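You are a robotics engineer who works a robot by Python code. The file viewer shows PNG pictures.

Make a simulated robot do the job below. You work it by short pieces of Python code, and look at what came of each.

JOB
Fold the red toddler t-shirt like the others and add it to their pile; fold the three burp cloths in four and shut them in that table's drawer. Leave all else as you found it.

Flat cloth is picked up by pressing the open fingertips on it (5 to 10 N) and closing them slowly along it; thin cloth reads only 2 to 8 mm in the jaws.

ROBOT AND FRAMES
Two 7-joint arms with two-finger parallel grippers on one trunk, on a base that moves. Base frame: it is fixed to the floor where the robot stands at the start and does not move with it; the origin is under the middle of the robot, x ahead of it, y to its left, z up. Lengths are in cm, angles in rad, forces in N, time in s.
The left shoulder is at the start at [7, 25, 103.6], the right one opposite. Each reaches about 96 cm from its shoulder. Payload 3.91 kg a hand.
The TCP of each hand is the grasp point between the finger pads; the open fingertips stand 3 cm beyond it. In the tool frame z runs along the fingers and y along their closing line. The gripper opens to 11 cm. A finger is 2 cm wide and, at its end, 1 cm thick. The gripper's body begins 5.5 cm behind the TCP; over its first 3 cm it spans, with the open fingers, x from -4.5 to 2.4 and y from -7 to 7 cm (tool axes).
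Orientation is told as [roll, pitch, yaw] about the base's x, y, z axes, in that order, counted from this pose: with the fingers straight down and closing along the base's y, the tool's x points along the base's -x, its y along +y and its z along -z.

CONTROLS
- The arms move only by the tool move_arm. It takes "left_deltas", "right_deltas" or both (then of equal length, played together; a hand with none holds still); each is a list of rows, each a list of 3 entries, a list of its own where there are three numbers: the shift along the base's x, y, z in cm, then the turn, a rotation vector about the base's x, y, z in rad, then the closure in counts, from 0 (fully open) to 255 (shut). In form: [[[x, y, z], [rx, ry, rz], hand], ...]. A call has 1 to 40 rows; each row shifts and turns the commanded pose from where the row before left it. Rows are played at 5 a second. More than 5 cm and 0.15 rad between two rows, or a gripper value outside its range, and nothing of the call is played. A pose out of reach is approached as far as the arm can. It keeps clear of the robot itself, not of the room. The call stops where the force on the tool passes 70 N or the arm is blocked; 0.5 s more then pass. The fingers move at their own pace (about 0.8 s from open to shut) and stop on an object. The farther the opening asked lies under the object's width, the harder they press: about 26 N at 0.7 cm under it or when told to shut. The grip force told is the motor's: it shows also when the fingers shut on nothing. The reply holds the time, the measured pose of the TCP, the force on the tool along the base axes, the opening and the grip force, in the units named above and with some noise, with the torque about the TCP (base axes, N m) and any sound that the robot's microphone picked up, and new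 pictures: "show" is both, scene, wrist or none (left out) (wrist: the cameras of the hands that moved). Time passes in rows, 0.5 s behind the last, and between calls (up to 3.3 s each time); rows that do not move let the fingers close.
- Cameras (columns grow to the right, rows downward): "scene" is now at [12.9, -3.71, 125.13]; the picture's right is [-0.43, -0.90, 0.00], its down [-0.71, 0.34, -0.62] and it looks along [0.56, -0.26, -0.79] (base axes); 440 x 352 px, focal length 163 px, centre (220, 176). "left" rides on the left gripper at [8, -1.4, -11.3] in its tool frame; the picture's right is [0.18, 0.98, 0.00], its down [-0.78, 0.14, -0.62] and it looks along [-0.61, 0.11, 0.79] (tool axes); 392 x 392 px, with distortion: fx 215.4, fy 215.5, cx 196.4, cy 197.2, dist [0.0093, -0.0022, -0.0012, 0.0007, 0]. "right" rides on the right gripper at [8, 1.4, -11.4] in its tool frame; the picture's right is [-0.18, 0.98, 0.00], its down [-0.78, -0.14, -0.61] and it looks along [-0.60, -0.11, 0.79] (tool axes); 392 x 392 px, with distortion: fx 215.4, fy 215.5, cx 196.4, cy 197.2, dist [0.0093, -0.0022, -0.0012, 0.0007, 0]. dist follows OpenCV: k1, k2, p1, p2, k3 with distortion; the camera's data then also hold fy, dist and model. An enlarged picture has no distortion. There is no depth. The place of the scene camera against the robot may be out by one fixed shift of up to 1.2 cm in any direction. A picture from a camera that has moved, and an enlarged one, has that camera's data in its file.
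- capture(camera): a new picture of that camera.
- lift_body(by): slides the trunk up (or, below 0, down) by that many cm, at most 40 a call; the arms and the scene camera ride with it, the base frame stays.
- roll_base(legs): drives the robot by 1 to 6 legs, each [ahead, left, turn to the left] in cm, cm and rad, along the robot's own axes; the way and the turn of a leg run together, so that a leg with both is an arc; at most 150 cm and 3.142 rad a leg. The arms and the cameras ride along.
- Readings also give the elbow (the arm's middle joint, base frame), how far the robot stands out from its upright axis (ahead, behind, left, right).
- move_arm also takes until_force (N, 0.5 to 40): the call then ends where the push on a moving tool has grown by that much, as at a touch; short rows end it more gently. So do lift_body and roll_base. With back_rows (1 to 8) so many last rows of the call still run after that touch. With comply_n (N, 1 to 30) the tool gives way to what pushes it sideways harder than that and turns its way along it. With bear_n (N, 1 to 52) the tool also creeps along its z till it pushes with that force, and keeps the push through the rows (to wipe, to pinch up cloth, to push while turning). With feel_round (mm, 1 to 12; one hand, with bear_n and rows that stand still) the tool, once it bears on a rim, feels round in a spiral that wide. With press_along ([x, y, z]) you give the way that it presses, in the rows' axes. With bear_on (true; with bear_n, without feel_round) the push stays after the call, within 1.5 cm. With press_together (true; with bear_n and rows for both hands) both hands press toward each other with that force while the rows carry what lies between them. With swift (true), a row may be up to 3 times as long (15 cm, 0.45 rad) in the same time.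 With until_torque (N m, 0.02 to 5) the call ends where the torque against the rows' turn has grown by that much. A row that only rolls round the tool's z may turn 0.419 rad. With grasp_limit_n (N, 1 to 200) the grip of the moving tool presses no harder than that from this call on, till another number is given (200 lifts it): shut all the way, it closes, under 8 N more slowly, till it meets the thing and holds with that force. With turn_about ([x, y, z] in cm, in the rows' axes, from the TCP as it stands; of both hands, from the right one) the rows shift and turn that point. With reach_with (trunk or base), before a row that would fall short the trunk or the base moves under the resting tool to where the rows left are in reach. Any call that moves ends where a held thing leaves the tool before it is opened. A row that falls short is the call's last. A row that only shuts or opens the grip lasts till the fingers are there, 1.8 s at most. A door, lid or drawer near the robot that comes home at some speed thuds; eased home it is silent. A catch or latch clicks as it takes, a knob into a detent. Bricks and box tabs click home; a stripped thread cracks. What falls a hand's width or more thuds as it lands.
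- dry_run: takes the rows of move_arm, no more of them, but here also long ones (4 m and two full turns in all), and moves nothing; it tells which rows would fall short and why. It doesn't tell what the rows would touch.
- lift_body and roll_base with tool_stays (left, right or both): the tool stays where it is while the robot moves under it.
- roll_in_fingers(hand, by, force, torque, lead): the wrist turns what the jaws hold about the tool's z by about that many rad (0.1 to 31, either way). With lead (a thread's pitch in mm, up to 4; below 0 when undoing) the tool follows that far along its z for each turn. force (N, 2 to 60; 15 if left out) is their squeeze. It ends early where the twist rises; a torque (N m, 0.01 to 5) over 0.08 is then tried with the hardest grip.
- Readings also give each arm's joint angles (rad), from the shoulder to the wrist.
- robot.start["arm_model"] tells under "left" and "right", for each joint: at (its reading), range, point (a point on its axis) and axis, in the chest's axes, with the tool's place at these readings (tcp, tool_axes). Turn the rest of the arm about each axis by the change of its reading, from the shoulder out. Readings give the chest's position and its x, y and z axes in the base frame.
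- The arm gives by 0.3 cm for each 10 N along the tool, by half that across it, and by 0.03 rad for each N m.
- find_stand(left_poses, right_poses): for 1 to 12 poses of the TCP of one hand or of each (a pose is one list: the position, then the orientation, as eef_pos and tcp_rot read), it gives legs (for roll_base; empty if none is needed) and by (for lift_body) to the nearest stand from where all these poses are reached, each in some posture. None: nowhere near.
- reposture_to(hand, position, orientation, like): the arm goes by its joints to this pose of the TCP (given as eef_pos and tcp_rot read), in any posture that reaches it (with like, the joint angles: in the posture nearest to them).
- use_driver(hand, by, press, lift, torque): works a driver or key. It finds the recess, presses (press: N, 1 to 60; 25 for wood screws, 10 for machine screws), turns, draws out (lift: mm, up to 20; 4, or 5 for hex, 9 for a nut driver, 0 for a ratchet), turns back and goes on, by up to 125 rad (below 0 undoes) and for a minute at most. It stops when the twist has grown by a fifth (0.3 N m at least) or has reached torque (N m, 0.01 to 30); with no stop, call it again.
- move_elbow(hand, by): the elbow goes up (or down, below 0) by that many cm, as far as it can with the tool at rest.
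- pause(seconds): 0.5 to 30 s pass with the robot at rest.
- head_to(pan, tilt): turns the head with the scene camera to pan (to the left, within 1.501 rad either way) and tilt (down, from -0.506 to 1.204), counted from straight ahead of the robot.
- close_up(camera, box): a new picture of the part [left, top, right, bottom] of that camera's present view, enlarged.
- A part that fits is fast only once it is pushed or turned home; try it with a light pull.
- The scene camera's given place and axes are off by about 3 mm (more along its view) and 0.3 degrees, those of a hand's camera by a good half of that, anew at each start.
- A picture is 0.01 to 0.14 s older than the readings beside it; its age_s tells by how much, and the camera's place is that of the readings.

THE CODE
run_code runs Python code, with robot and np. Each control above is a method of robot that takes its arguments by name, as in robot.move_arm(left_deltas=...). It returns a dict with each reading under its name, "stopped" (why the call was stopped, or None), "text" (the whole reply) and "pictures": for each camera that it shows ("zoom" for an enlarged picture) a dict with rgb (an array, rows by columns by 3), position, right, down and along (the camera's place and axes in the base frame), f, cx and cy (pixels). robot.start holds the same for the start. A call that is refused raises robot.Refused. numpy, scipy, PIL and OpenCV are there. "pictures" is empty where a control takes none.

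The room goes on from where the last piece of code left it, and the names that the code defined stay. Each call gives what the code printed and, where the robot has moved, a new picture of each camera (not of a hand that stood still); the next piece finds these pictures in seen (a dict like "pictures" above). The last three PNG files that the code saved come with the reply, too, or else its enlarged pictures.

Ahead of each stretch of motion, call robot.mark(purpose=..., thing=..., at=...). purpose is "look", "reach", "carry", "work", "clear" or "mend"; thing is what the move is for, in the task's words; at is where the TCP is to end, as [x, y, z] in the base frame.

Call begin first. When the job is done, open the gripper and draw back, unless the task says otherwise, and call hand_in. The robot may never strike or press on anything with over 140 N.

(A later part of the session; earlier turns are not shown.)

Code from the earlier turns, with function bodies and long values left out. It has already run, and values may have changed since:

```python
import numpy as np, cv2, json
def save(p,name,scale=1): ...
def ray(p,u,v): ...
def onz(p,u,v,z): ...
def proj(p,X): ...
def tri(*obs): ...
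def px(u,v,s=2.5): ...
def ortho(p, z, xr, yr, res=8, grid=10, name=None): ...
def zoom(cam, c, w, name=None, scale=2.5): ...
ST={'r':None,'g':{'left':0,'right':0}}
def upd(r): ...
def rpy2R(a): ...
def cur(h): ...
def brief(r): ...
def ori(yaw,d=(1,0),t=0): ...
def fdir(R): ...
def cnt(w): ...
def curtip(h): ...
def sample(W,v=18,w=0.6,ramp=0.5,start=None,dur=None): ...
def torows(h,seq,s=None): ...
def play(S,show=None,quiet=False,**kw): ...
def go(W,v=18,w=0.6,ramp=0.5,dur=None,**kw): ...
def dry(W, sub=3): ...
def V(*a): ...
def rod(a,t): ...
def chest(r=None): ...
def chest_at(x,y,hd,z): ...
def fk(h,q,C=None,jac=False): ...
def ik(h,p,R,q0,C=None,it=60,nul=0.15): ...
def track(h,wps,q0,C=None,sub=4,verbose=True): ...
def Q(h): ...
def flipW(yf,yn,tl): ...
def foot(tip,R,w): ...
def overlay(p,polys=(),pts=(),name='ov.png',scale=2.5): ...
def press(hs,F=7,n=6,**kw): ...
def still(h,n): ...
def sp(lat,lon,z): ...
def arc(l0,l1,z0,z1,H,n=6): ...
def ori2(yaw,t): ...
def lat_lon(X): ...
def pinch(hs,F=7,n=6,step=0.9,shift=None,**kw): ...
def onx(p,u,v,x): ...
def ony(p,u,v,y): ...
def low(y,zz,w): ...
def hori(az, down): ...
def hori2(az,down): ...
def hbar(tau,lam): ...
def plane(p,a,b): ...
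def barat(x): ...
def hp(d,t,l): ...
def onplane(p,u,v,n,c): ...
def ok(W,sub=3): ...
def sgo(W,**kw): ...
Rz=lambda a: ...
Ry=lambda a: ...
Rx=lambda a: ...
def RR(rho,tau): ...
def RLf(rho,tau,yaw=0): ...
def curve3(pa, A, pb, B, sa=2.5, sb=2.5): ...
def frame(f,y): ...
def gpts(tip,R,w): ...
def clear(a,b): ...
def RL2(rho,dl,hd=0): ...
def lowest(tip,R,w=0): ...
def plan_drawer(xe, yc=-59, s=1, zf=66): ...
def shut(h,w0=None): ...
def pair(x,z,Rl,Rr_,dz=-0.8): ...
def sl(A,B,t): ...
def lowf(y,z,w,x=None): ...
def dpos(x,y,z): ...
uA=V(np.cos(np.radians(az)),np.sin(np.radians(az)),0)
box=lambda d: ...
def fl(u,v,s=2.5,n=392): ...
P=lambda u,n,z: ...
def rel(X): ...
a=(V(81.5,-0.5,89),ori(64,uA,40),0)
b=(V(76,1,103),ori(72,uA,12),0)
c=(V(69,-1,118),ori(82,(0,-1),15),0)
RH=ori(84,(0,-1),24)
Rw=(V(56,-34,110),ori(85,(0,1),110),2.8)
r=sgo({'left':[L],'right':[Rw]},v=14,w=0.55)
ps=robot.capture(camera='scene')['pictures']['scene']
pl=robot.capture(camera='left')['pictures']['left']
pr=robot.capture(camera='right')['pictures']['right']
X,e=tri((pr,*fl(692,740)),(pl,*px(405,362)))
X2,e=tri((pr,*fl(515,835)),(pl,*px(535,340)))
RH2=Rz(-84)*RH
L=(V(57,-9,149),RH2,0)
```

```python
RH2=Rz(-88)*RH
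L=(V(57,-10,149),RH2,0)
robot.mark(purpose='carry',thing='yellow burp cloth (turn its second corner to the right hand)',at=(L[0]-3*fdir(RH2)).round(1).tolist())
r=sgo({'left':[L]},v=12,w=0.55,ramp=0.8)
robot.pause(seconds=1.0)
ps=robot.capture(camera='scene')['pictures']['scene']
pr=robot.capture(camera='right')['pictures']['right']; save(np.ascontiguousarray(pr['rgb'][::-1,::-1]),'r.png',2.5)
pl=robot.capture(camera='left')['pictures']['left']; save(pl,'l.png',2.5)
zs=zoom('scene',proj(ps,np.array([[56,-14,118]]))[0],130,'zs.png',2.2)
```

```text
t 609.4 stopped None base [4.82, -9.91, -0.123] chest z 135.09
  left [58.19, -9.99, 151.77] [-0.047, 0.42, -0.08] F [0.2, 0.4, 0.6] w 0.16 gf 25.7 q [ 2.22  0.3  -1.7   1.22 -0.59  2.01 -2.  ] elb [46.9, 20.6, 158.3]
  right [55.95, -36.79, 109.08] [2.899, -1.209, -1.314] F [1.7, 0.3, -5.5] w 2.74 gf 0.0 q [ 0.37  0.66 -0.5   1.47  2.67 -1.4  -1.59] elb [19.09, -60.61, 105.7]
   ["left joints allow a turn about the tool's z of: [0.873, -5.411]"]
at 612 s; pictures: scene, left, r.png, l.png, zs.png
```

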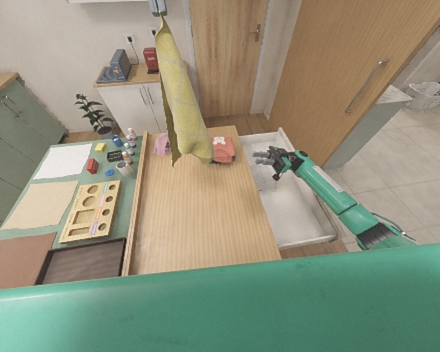

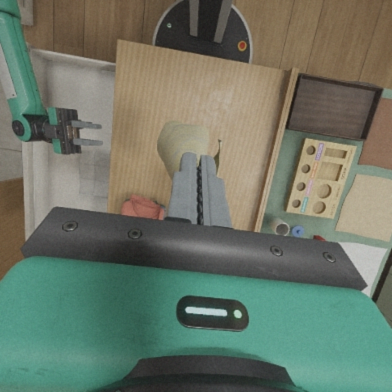

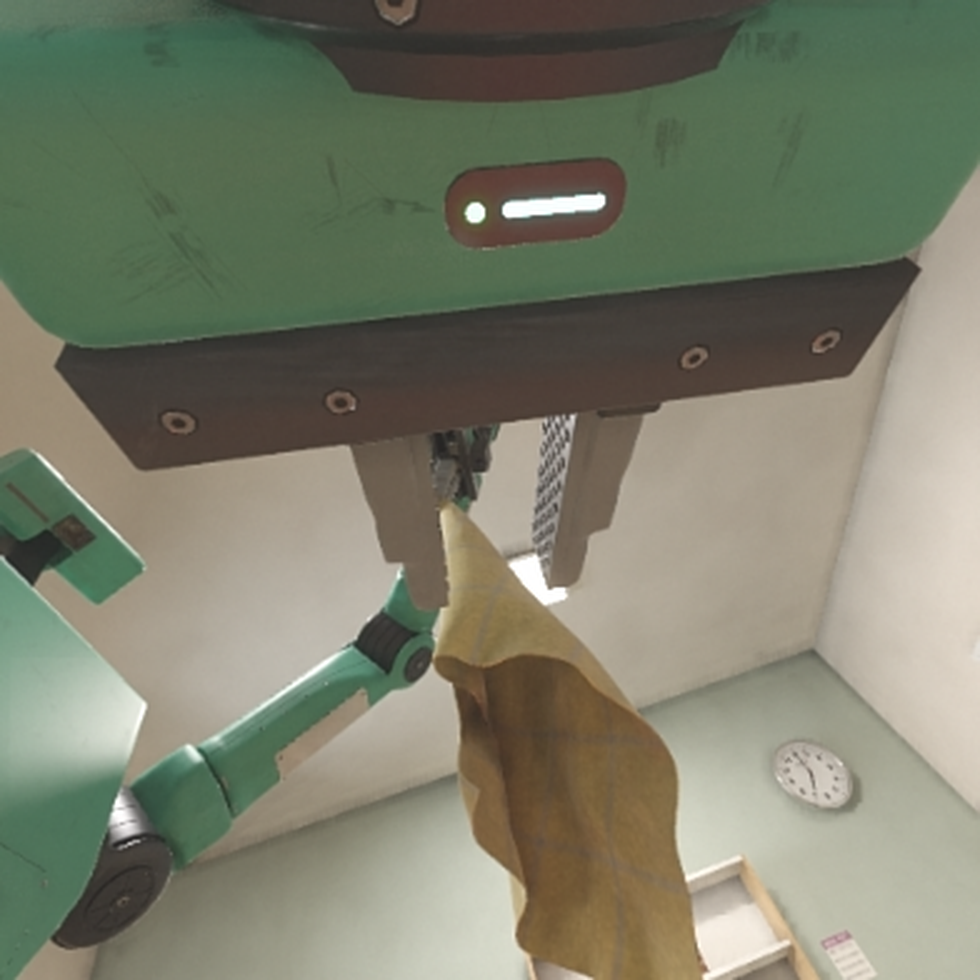

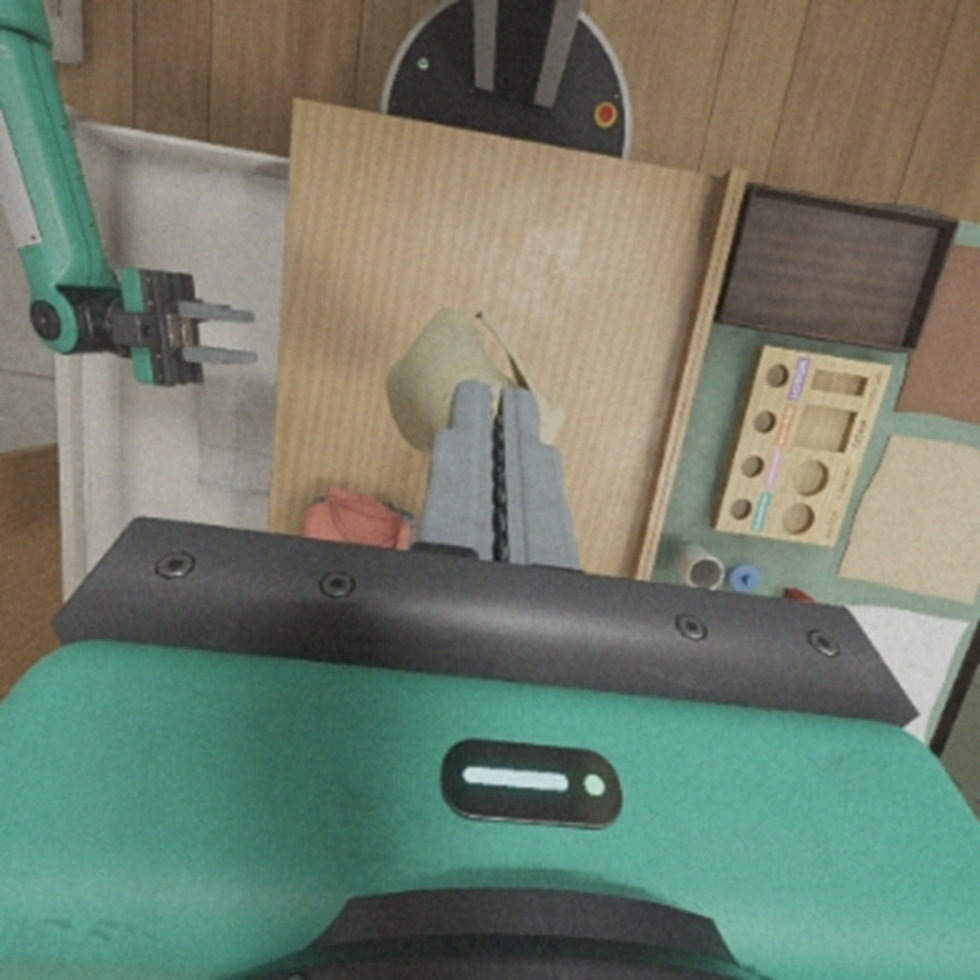

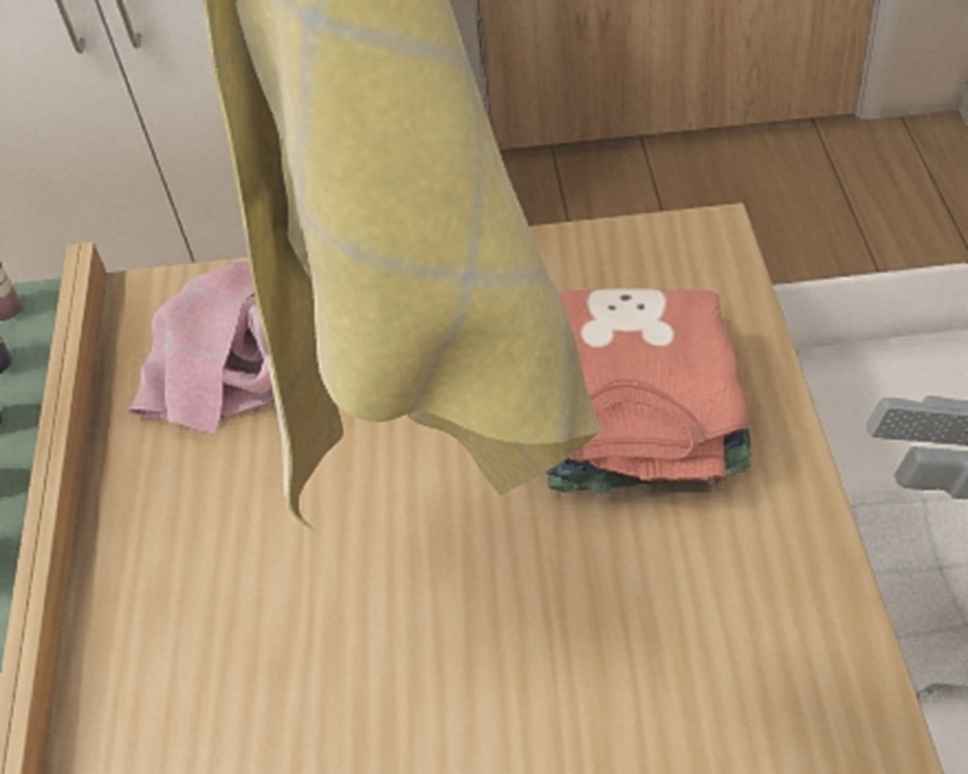

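```python
X,e=tri((zs,*px(312,528,2.2)),(pl,*px(478,315))); print('corner',X.round(1),e)
X,e=tri((zs,*px(290,490,2.2)),(pr,*fl(520,935))); print('corner r/s',X.round(1),e)
RH3=Rz(66)*RH2
L=(V(59,-11,150),RH3,0)
r=sgo({'left':[L]},v=10,w=0.36,ramp=1.0)
robot.pause(seconds=1.0)
ps=robot.capture(camera='scene')['pictures']['scene']
pr=robot.capture(camera='right')['pictures']['right']; save(np.ascontiguousarray(pr['rgb'][::-1,::-1]),'r.png',2.5)
pl=robot.capture(camera='left')['pictures']['left']; save(pl,'l.png',2.5)
zs=zoom('scene',proj(ps,np.array([[56,-14,118]]))[0],130,'zs.png',2.2)
```

```text
corner [ 51.2  -8.4 117. ] [2.43, 2.43]
corner r/s [ 56.4  -4.1 111.6] [1.13, 1.13]
t 620.3 stopped None base [4.82, -9.91, -0.123] chest z 135.11
  left [59.43, -9.93, 152.71] [-0.046, 0.41, 1.07] F [-0.2, 0.3, 0.5] w 0.16 gf 25.5 q [ 2.41  0.46 -1.91  1.42 -0.52  1.51 -1.02] elb [41.58, 27.21, 161.98]
  right [56.03, -36.77, 109.06] [2.897, -1.209, -1.314] F [2.0, -0.2, -5.6] w 2.74 gf 0.0 q [ 0.37  0.66 -0.5   1.46  2.67 -1.4  -1.59] elb [19.21, -60.5, 105.71]
   ["left joints allow a turn about the tool's z of: [2.269, -4.363]"]
at 621 s; pictures: scene, left, r.png, l.png, zs.png
```

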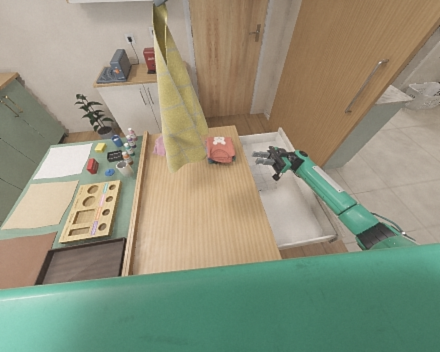

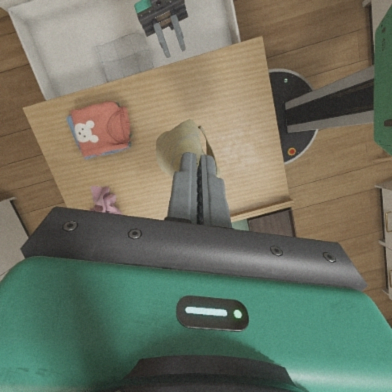

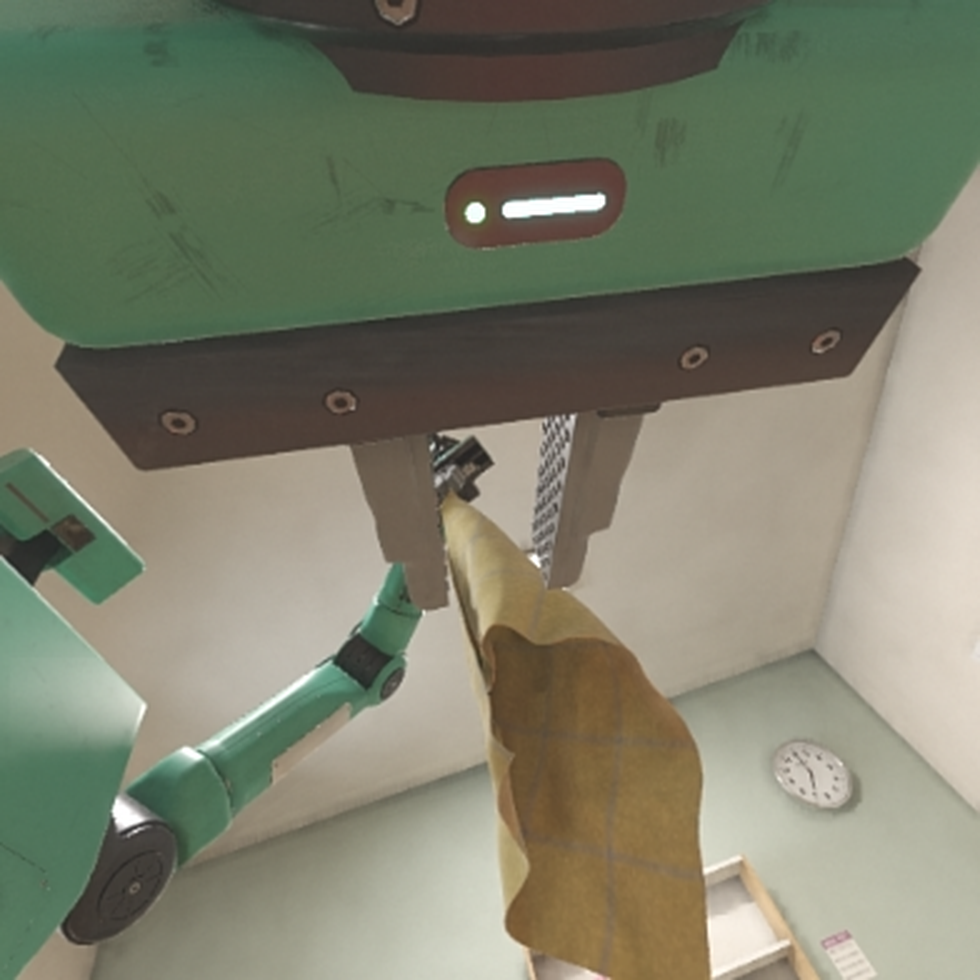

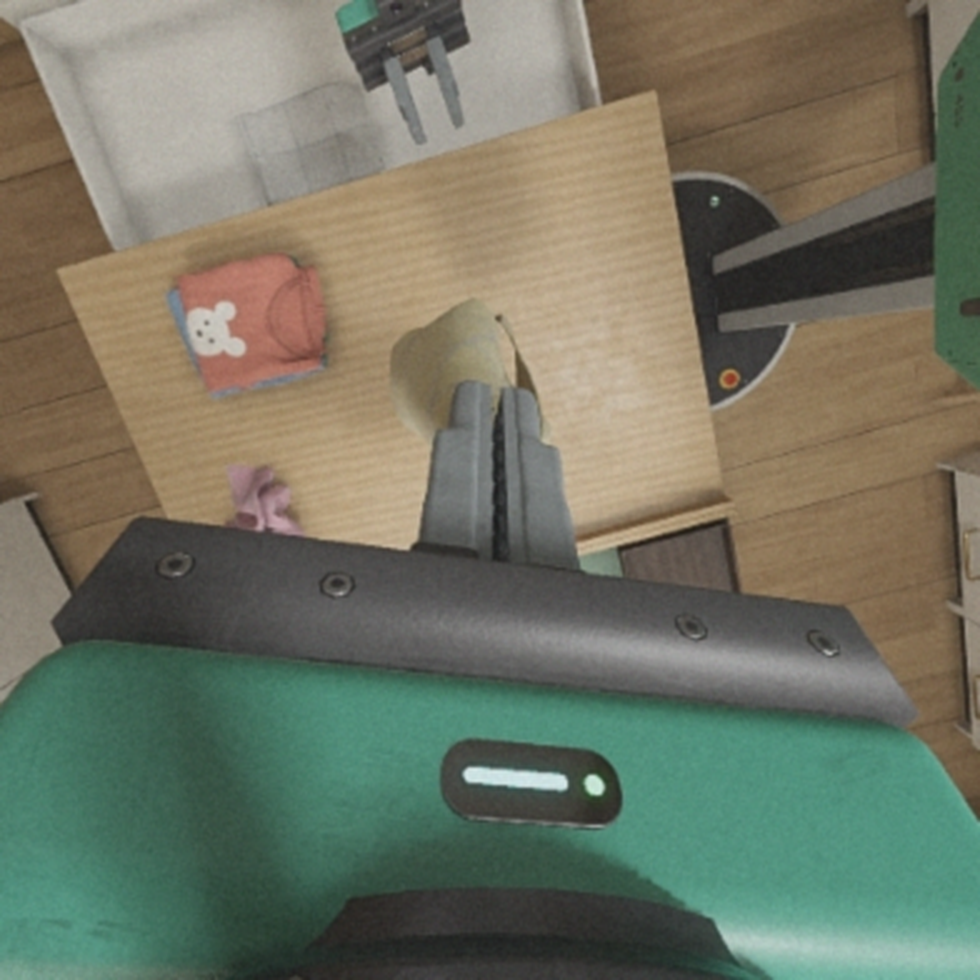

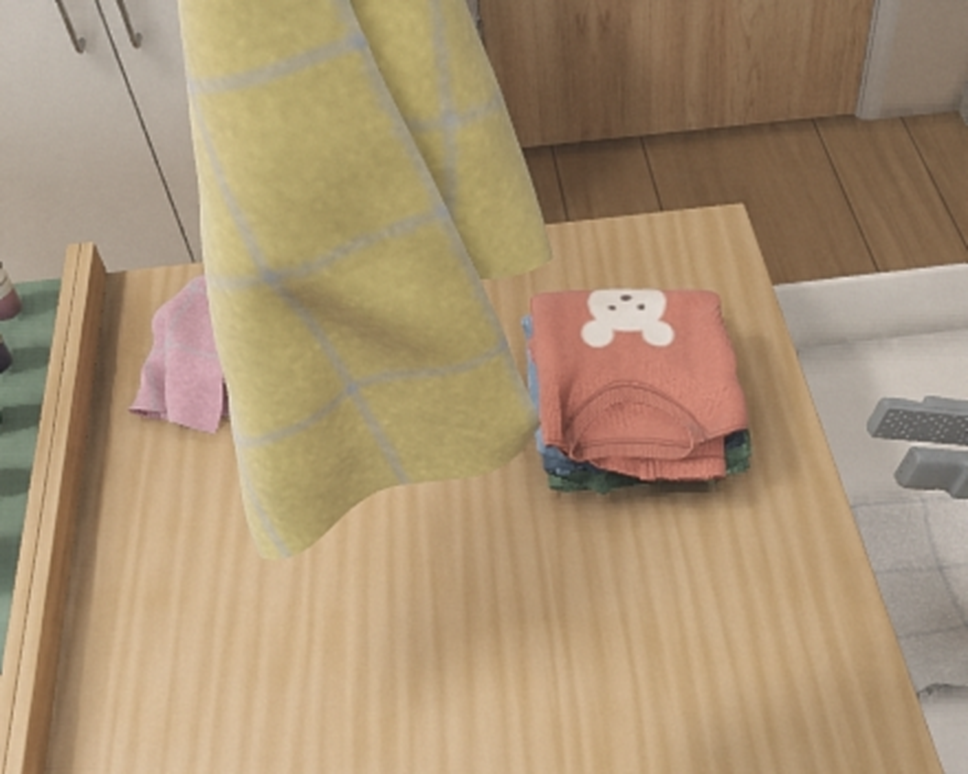

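```python
ps=robot.capture(camera='scene')['pictures']['scene']
zr=zoom('right',fl(510,760),110,None); save(np.ascontiguousarray(zr['rgb'][::-1,::-1]),'zr.png',2.5)
zs=zoom('scene',proj(ps,np.array([[56,-15,116]]))[0],70,'zs.png',2.2)
zl=zoom('left',px(490,340),90,'zl.png',2.5)
```

```text
at 621 s; pictures: zr.png, zs.png, zl.png
```

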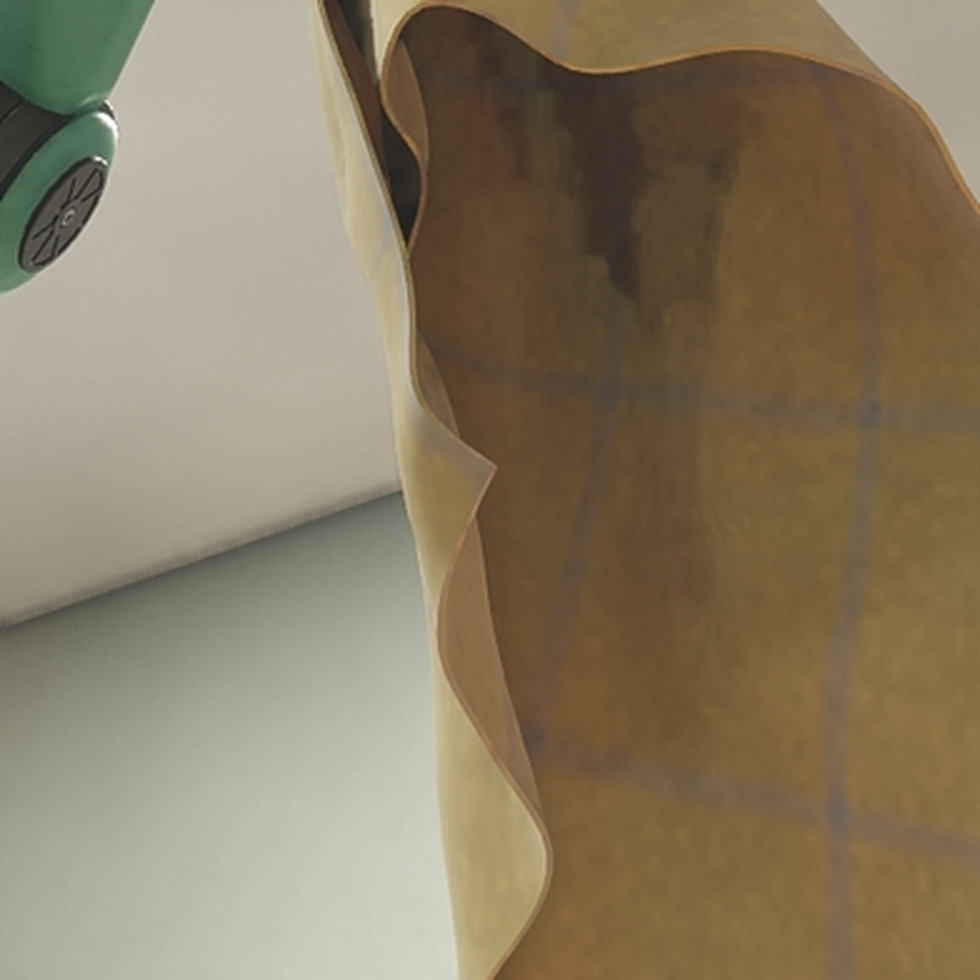

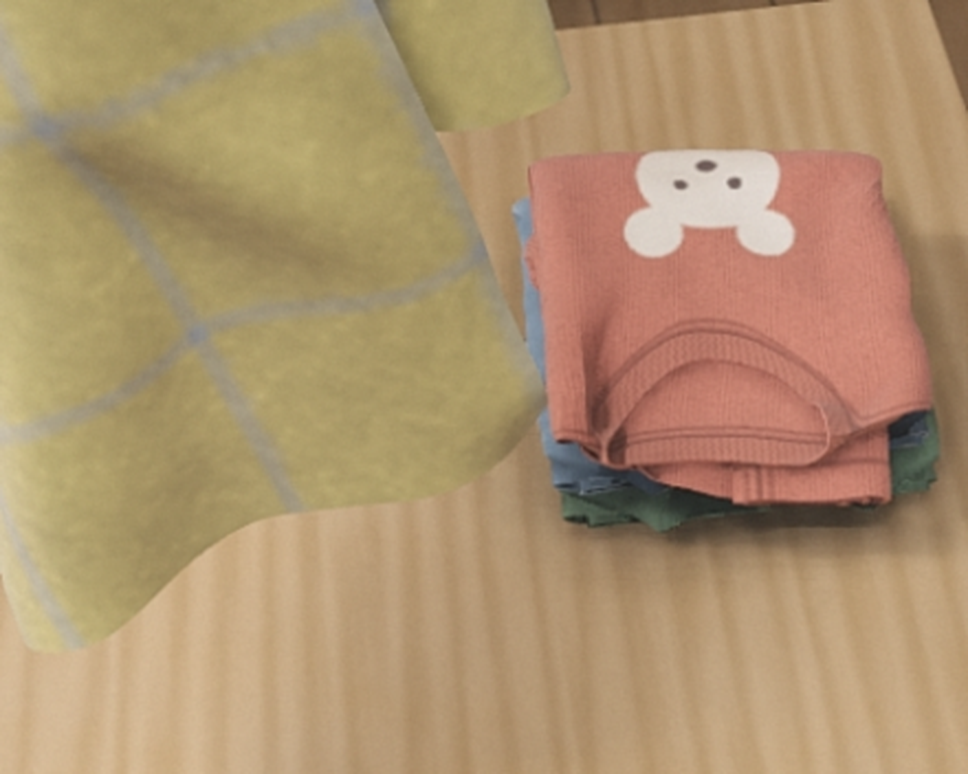

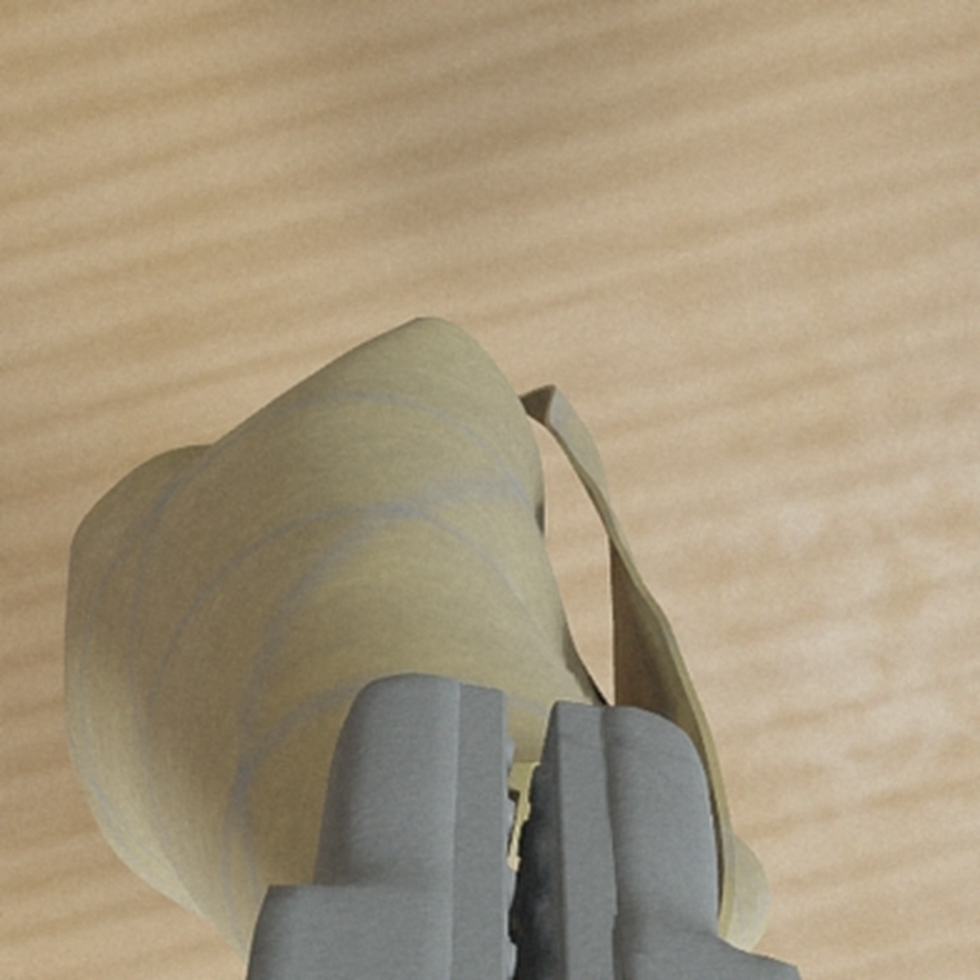

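```python
def curve3f(pa,A,pb,B,fa,fb):
    B=np.array(B,float); Bd=np.concatenate([np.linspace(B[i],B[i+1],30) for i in range(len(B)-1)])
    out=[]
    for a in A:
        c=[tri((pa,*fa(*a)),(pb,*fb(*b))) for b in Bd]
        k=int(np.argmin([x[1][0]+x[1][1] for x in c])); out.append(c[k][0]); print(a,'->',Bd[k].round(),c[k][0].round(1),c[k][1])
    return out
p22=lambda u,v:px(u,v,2.2)
print(tri((zr,*fl(495,467)),(zs,*p22(545,400))))
print(tri((zr,*fl(413,390)),(zl,*px(553,388))), tri((zr,*fl(413,390)),(zs,*p22(528,352))))
print('long edge'); curve3f(zs,[(525,345),(478,258),(435,140),(370,5)],zr,[(495,467),(450,435),(415,390),(410,270),(385,180),(320,0)],p22,fl)
print('bottom edge'); curve3f(zs,[(520,440),(470,483),(400,502),(300,511),(200,560),(80,650)],zr,[(495,467),(470,520),(440,610),(445,690),(500,780),(548,850),(540,910),(490,980)],p22,fl);
```

```text
(array([ 56.98, -16.36, 114.45]), [0.11, 0.11])
(array([ 55.88, -15.17, 116.97]), [0.39, 0.39]) (array([ 56.3 , -15.89, 116.62]), [0.14, 0.14])
long edge
(525, 345) -> [414. 361.] [ 56.4 -15.9 117. ] [0.0, 0.0]
(478, 258) -> [407. 258.] [ 56.8 -15.1 119.6] [0.01, 0.01]
(435, 140) -> [365. 124.] [ 56.9 -14.4 123.2] [0.01, 0.01]
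(370, 5) -> [329.  25.] [ 56.9 -13.5 126.8] [0.02, 0.02]
bottom edge
(520, 440) -> [458. 557.] [ 56.2 -15.5 113.9] [0.01, 0.01]
(470, 483) -> [443. 660.] [ 55.7 -14.1 113.2] [0.0, 0.0]
(400, 502) -> [485. 755.] [ 56.  -12.3 112.5] [0.0, 0.0]
(300, 511) -> [548. 852.] [ 56.7  -9.8 112. ] [0.0, 0.0]
(200, 560) -> [507. 956.] [ 55.8  -7.1 111.8] [0.0, 0.0]
(80, 650) -> [490. 980.] [ 54.8  -4.2 111.9] [1.02, 1.02]
at 621 s; pictures: none, as the robot has not moved
```

```python
fg=V(0,0.88,0.47); fg/=np.linalg.norm(fg)
Rg=frame(fg,(-1,0,0))
Tg=V(56.3,-14.1,115.65)
robot.mark(purpose='reach',thing='second corner of the yellow burp cloth',at=(Tg-3*fg).round(1).tolist())
r=sgo({'right':[(Tg-5.0*fg,Rg,2.8)]},v=12,w=0.5)
pr=robot.capture(camera='right')['pictures']['right']
zr=zoom('right',(196,150),130,None); save(np.ascontiguousarray(zr['rgb'][::-1,::-1]),'zr.png',2.5)
ps=robot.capture(camera='scene')['pictures']['scene']
zs=zoom('scene',proj(ps,np.array([[56,-17,115]]))[0],70,'zs.png',2.2)
```

```text
t 623.8 stopped None base [4.82, -9.91, -0.123] chest z 135.07
  left [59.44, -9.79, 152.72] [-0.046, 0.41, 1.068] F [-0.2, 0.8, 0.2] w 0.16 gf 25.9 q [ 2.41  0.46 -1.91  1.42 -0.52  1.51 -1.02] elb [41.6, 27.3, 162.02]
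  right [56.31, -21.1, 111.86] [-3.136, -1.082, -1.573] F [2.2, -0.5, -6.1] w 2.74 gf 0.0 q [ 0.31  0.32 -0.46  1.58  2.46 -1.22 -1.58] elb [20.79, -48.6, 99.31]
   ["right joints allow a turn about the tool's z of: [4.887, -1.571]"]
at 624 s; pictures: scene, right, zr.png, zs.png
```

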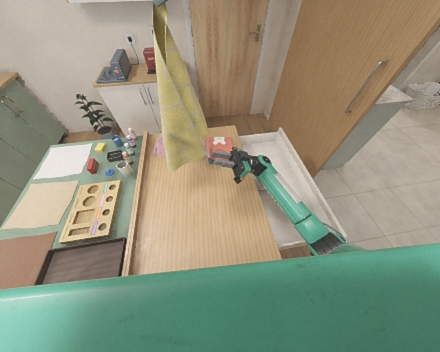

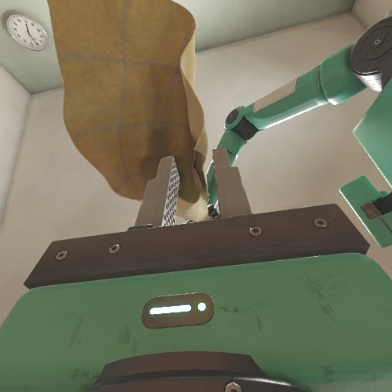

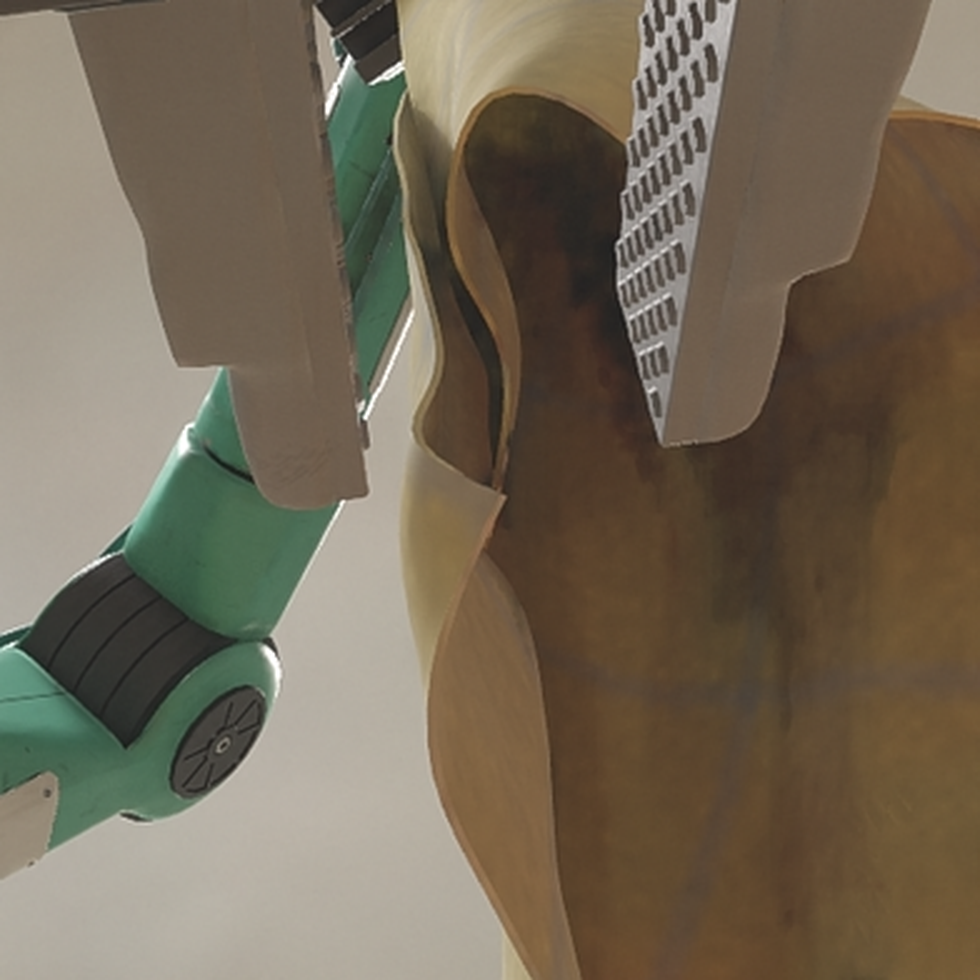

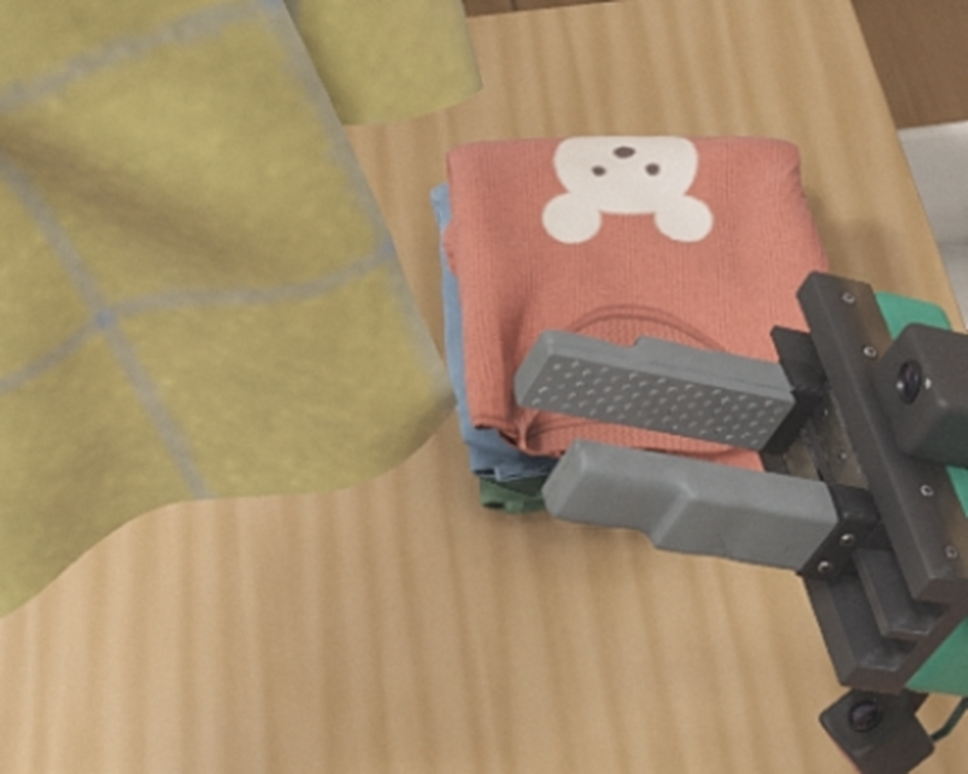

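```python
C,e=tri((zr,*fl(503,495)),(zs,*p22(455,392))); print(C,e)
Tg=V(C[0]-0.65,C[1],C[2])+2.6*fg; print(Tg)
r=sgo({'right':[(Tg,Rg,2.8)]},v=7,quiet=True)
shut('right')
pr=robot.capture(camera='right')['pictures']['right']
zr=zoom('right',(196,150),130,None); save(np.ascontiguousarray(zr['rgb'][::-1,::-1]),'zr.png',2.5)
ps=robot.capture(camera='scene')['pictures']['scene']
zs=zoom('scene',proj(ps,np.array([[56,-15,115]]))[0],70,'zs.png',2.2)
```

```text
[ 56.57 -16.   114.56] [0.03, 0.03]
[ 55.92 -13.7  115.78]
right w 0.21 gf 25.9
at 627 s; pictures: scene, right, zr.png, zs.png
```

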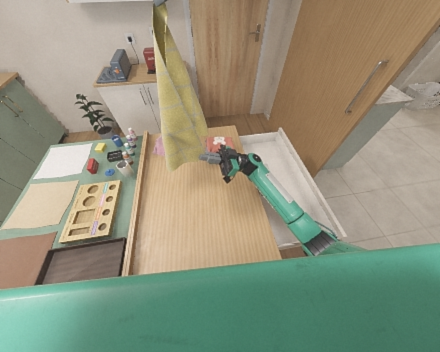

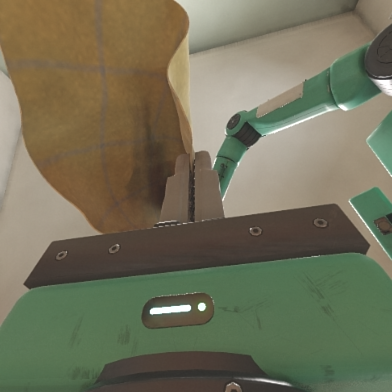

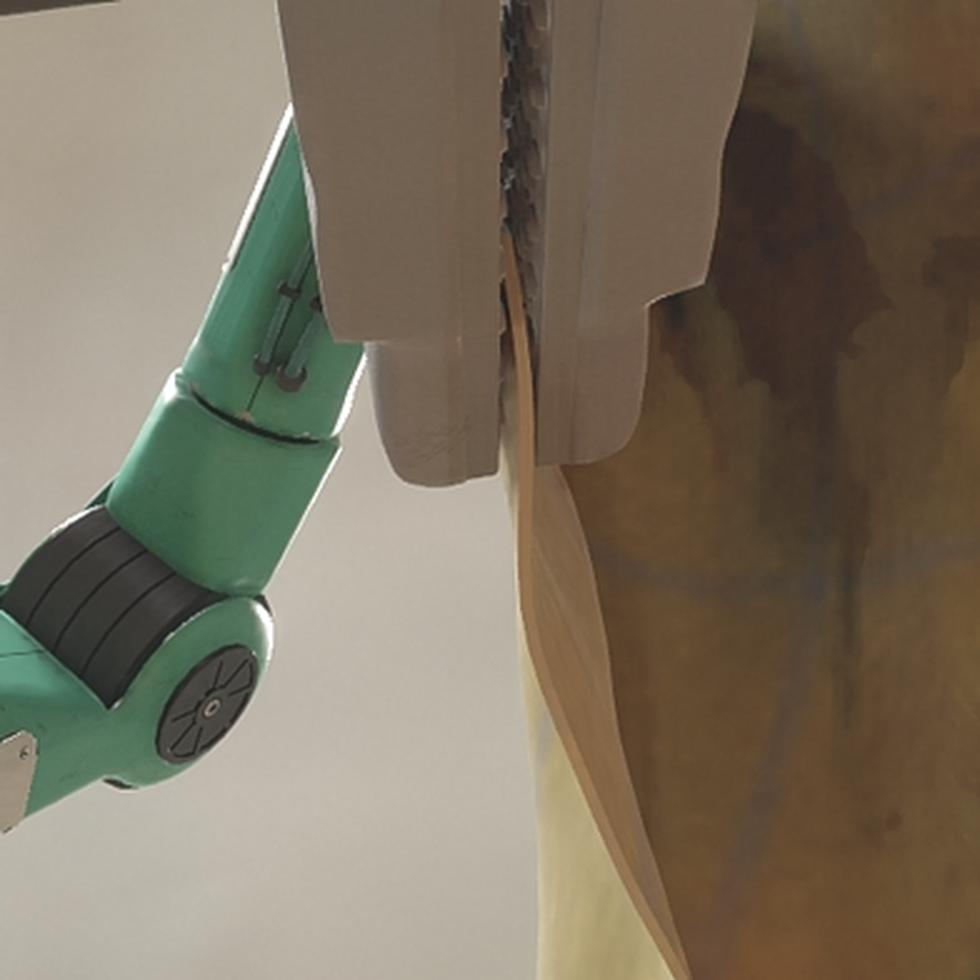

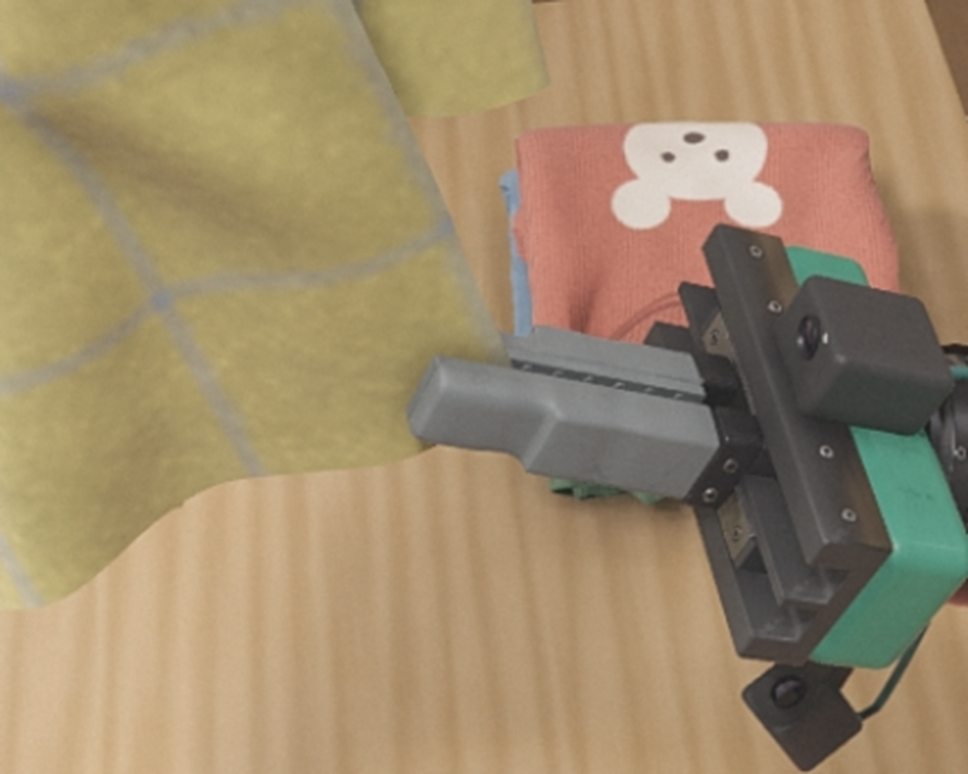

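```python
WL=[(V(60,-6,142),ori(128,(-.3,-1),16),0),(V(61,-4.5,129.5),ori(196,(0,-1),12),0),(V(62,-5.8,114),ori(264,(0,-1),10),0)]
WR=[(V(57.5,-23.5,113),ori(90,(0,1),96),0),(V(60,-35.3,112.5),ori(90,(0,1),70),0),(V(62,-41.9,113),ori(90,(0,1),45),0)]
print([round(np.linalg.norm(a[0]-b[0]),1) for a,b in zip(WL,WR)])
ql,_=track('left',[curtip('left')]+WL,ST['r']['left_joint angles'])
qr,_=track('right',[curtip('right')]+WR,ST['r']['right_joint angles'])
print('toward'); track('left',[WL[-1],(V(45,-5.8,95),ori(264,(0,-1),10)),(V(60,-5.8,82),ori(264,(-1,-.15),42))],ql)
track('right',[WR[-1],(V(45,-42,95),ori(90,(0,1),42)),(V(60,-42,82),ori(50,(-.77,.64),42))],qr)
print('away'); track('left',[WL[-1],(V(45,-5.8,108),ori(264,(0,-1),10)),(V(62,-5.8,95),ori(264,(0,-1),10)),(V(47,-5.8,82),ori(270,(1,-.15),45))],ql)
track('right',[WR[-1],(V(45,-42,108),ori(90,(0,1),42)),(V(62,-42,95),ori(90,(0,1),42)),(V(47,-42,82),ori(125,(.77,.64),45))],qr);
print(np.array(robot.start['arm_model']['left']['range']).round(2).tolist())
```

```text
[np.float64(34.0), np.float64(35.2), np.float64(36.1)]
left [ 58.98 -10.87 149.97] q [ 2.27  0.48 -1.7   1.41 -0.67  1.59 -0.92] err 0.0 0.00 elbow [ 45.  28. 158.]
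left [ 60.  -6. 142.] q [ 2.24  0.59 -1.78  1.6  -0.83  1.53  0.22] err 0.0 0.00 elbow [ 44.  32. 156.]
left [ 61.   -4.5 129.5] q [ 2.07  0.67 -1.79  1.81 -1.1   1.38  1.49] err 0.0 0.00 elbow [ 46.  34. 150.]
left [ 62.   -5.8 114. ] q [ 1.82  0.63 -1.88  1.84 -1.36  1.2   2.74] err 0.0 0.00 elbow [ 50.  32. 143.]
right [ 55.96 -13.71 115.83] q [ 0.25  0.06 -0.27  1.64  2.14 -1.3  -1.38] err 0.0 0.00 elbow [ 20. -39.  97.]
right [ 57.5 -23.5 113. ] q [ 0.35  0.32 -0.21  1.65  2.02 -1.42 -1.24] err 0.0 0.00 elbow [ 22. -49. 100.]
right [ 60.  -35.3 112.5] q [ 0.58  0.67 -0.38  1.58  1.98 -1.51 -1.2 ] err 0.0 0.00 elbow [ 25. -62. 109.]
right [ 62.  -41.9 113. ] q [ 0.92  0.88 -0.76  1.55  1.89 -1.52 -1.16] err 0.0 0.00 elbow [ 27. -68. 120.]
toward
left [ 62.   -5.8 114. ] q [ 1.8   0.63 -1.85  1.84 -1.38  1.22  2.74] err 0.0 0.00 elbow [ 50.  32. 142.]
left [45.  -5.8 95. ] q [ 0.69  0.64 -1.18  2.19 -2.22  1.61  2.93] err 0.0 0.00 elbow [ 39.  34. 110.]
left [60.  -5.8 82. ] q [ 1.    0.24 -1.5   0.82 -1.39  1.65  2.12] err 0.0 0.00 elbow [ 49.  18. 114.]
right [ 62.  -41.9 113. ] q [ 0.99  0.92 -0.87  1.55  1.95 -1.46 -1.18] err 0.0 0.00 elbow [ 27. -68. 122.]
right [ 45. -42.  95.] q [ 0.47  1.19 -0.9   1.9   1.85 -1.05 -1.35] err 0.0 0.00 elbow [ 13. -73. 121.]
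right [ 60. -42.  82.] q [ 0.98  0.43 -1.35  0.66  1.77 -1.67 -0.84] err 0.0 0.00 elbow [ 38. -54. 115.]
away
left [ 62.   -5.8 114. ] q [ 1.8   0.63 -1.85  1.84 -1.38  1.22  2.74] err 0.0 0.00 elbow [ 50.  32. 142.]
left [ 45.   -5.8 108. ] q [ 1.18  0.68 -1.33  2.32 -1.83  1.59  2.98] err 0.0 0.18 elbow [ 48.  34. 123.]
left [62.  -5.8 95. ] q [ 0.92  0.57 -1.19  1.73 -2.03  1.49  2.62] err 0.0 0.00 elbow [ 45.  31. 115.]
left [47.  -5.8 82. ] q [ 0.29  0.61 -1.37  2.14 -2.84  1.38  2.98] err 12.6 0.67 elbow [ 28.  34. 103.]
right [ 62.  -41.9 113. ] q [ 0.99  0.92 -0.87  1.55  1.95 -1.46 -1.18] err 0.0 0.00 elbow [ 27. -68. 122.]
right [ 45. -42. 108.] q [ 0.64  1.31 -0.83  2.06  1.98 -1.18 -1.18] err 0.0 0.00 elbow [ 12. -74. 127.]
right [ 62. -42.  95.] q [ 0.77  0.82 -0.92  1.38  1.79 -1.31 -1.41] err 0.0 0.00 elbow [ 26. -66. 116.]
right [ 47. -42.  82.] q [ 0.13  1.1  -0.93  1.88  0.9  -0.31 -1.61] err 0.0 0.00 elbow [  9. -70. 116.]
[[-1.15, 2.97], [-0.4, 2.57], [-2.57, 2.57], [0.03, 2.51], [-2.86, 2.86], [-2.01, 2.01], [-3.0, 3.0]]
at 627 s; pictures: none, as the robot has not moved
```

```python
WL=[(V(60,-6,142),ori(122,(-.3,-1),16),0),(V(61,-4.5,129.5),ori(183,(0,-1),12),0),(V(62,-5.6,114),ori(242,(0,-1),10),0)]
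robot.mark(purpose='work',thing='spread the yellow burp cloth by its long edge',at=[62,-5.1,117])
r=sgo({'left':WL,'right':WR},v=14,w=0.62)
robot.pause(seconds=0.8)
ps=robot.capture(camera='scene')['pictures']['scene']
zs=zoom('scene',proj(ps,np.array([[62,-24,102]]))[0],150,'zs.png',2.2)
pr=robot.capture(camera='right')['pictures']['right']; save(np.ascontiguousarray(pr['rgb'][::-1,::-1]),'r.png',2.5)
pl=robot.capture(camera='left')['pictures']['left']; save(pl,'l.png',2.5)
```

```text
t 633.5 stopped None base [4.82, -9.91, -0.123] chest z 135.06
  left [61.99, -5.15, 116.95] [0.082, -0.147, -2.065] F [-0.1, 0.7, 0.6] w 0.16 gf 26.5 q [ 2.09  0.52 -2.23  1.86 -1.15  0.95  2.27] elb [48.22, 28.98, 151.69]
  right [61.86, -44.05, 115.15] [-0.009, -0.789, 1.576] F [-0.1, 0.6, -1.8] w 0.21 gf 25.8 q [ 0.89  0.87 -0.72  1.58  1.87 -1.53 -1.14] elb [26.89, -67.6, 119.51]
   ["left joints allow a turn about the tool's z of: [5.236, -0.873]", "right joints allow a turn about the tool's z of: [4.189, -1.745]"]
at 634 s; pictures: scene, right, left, zs.png, r.png, l.png
```

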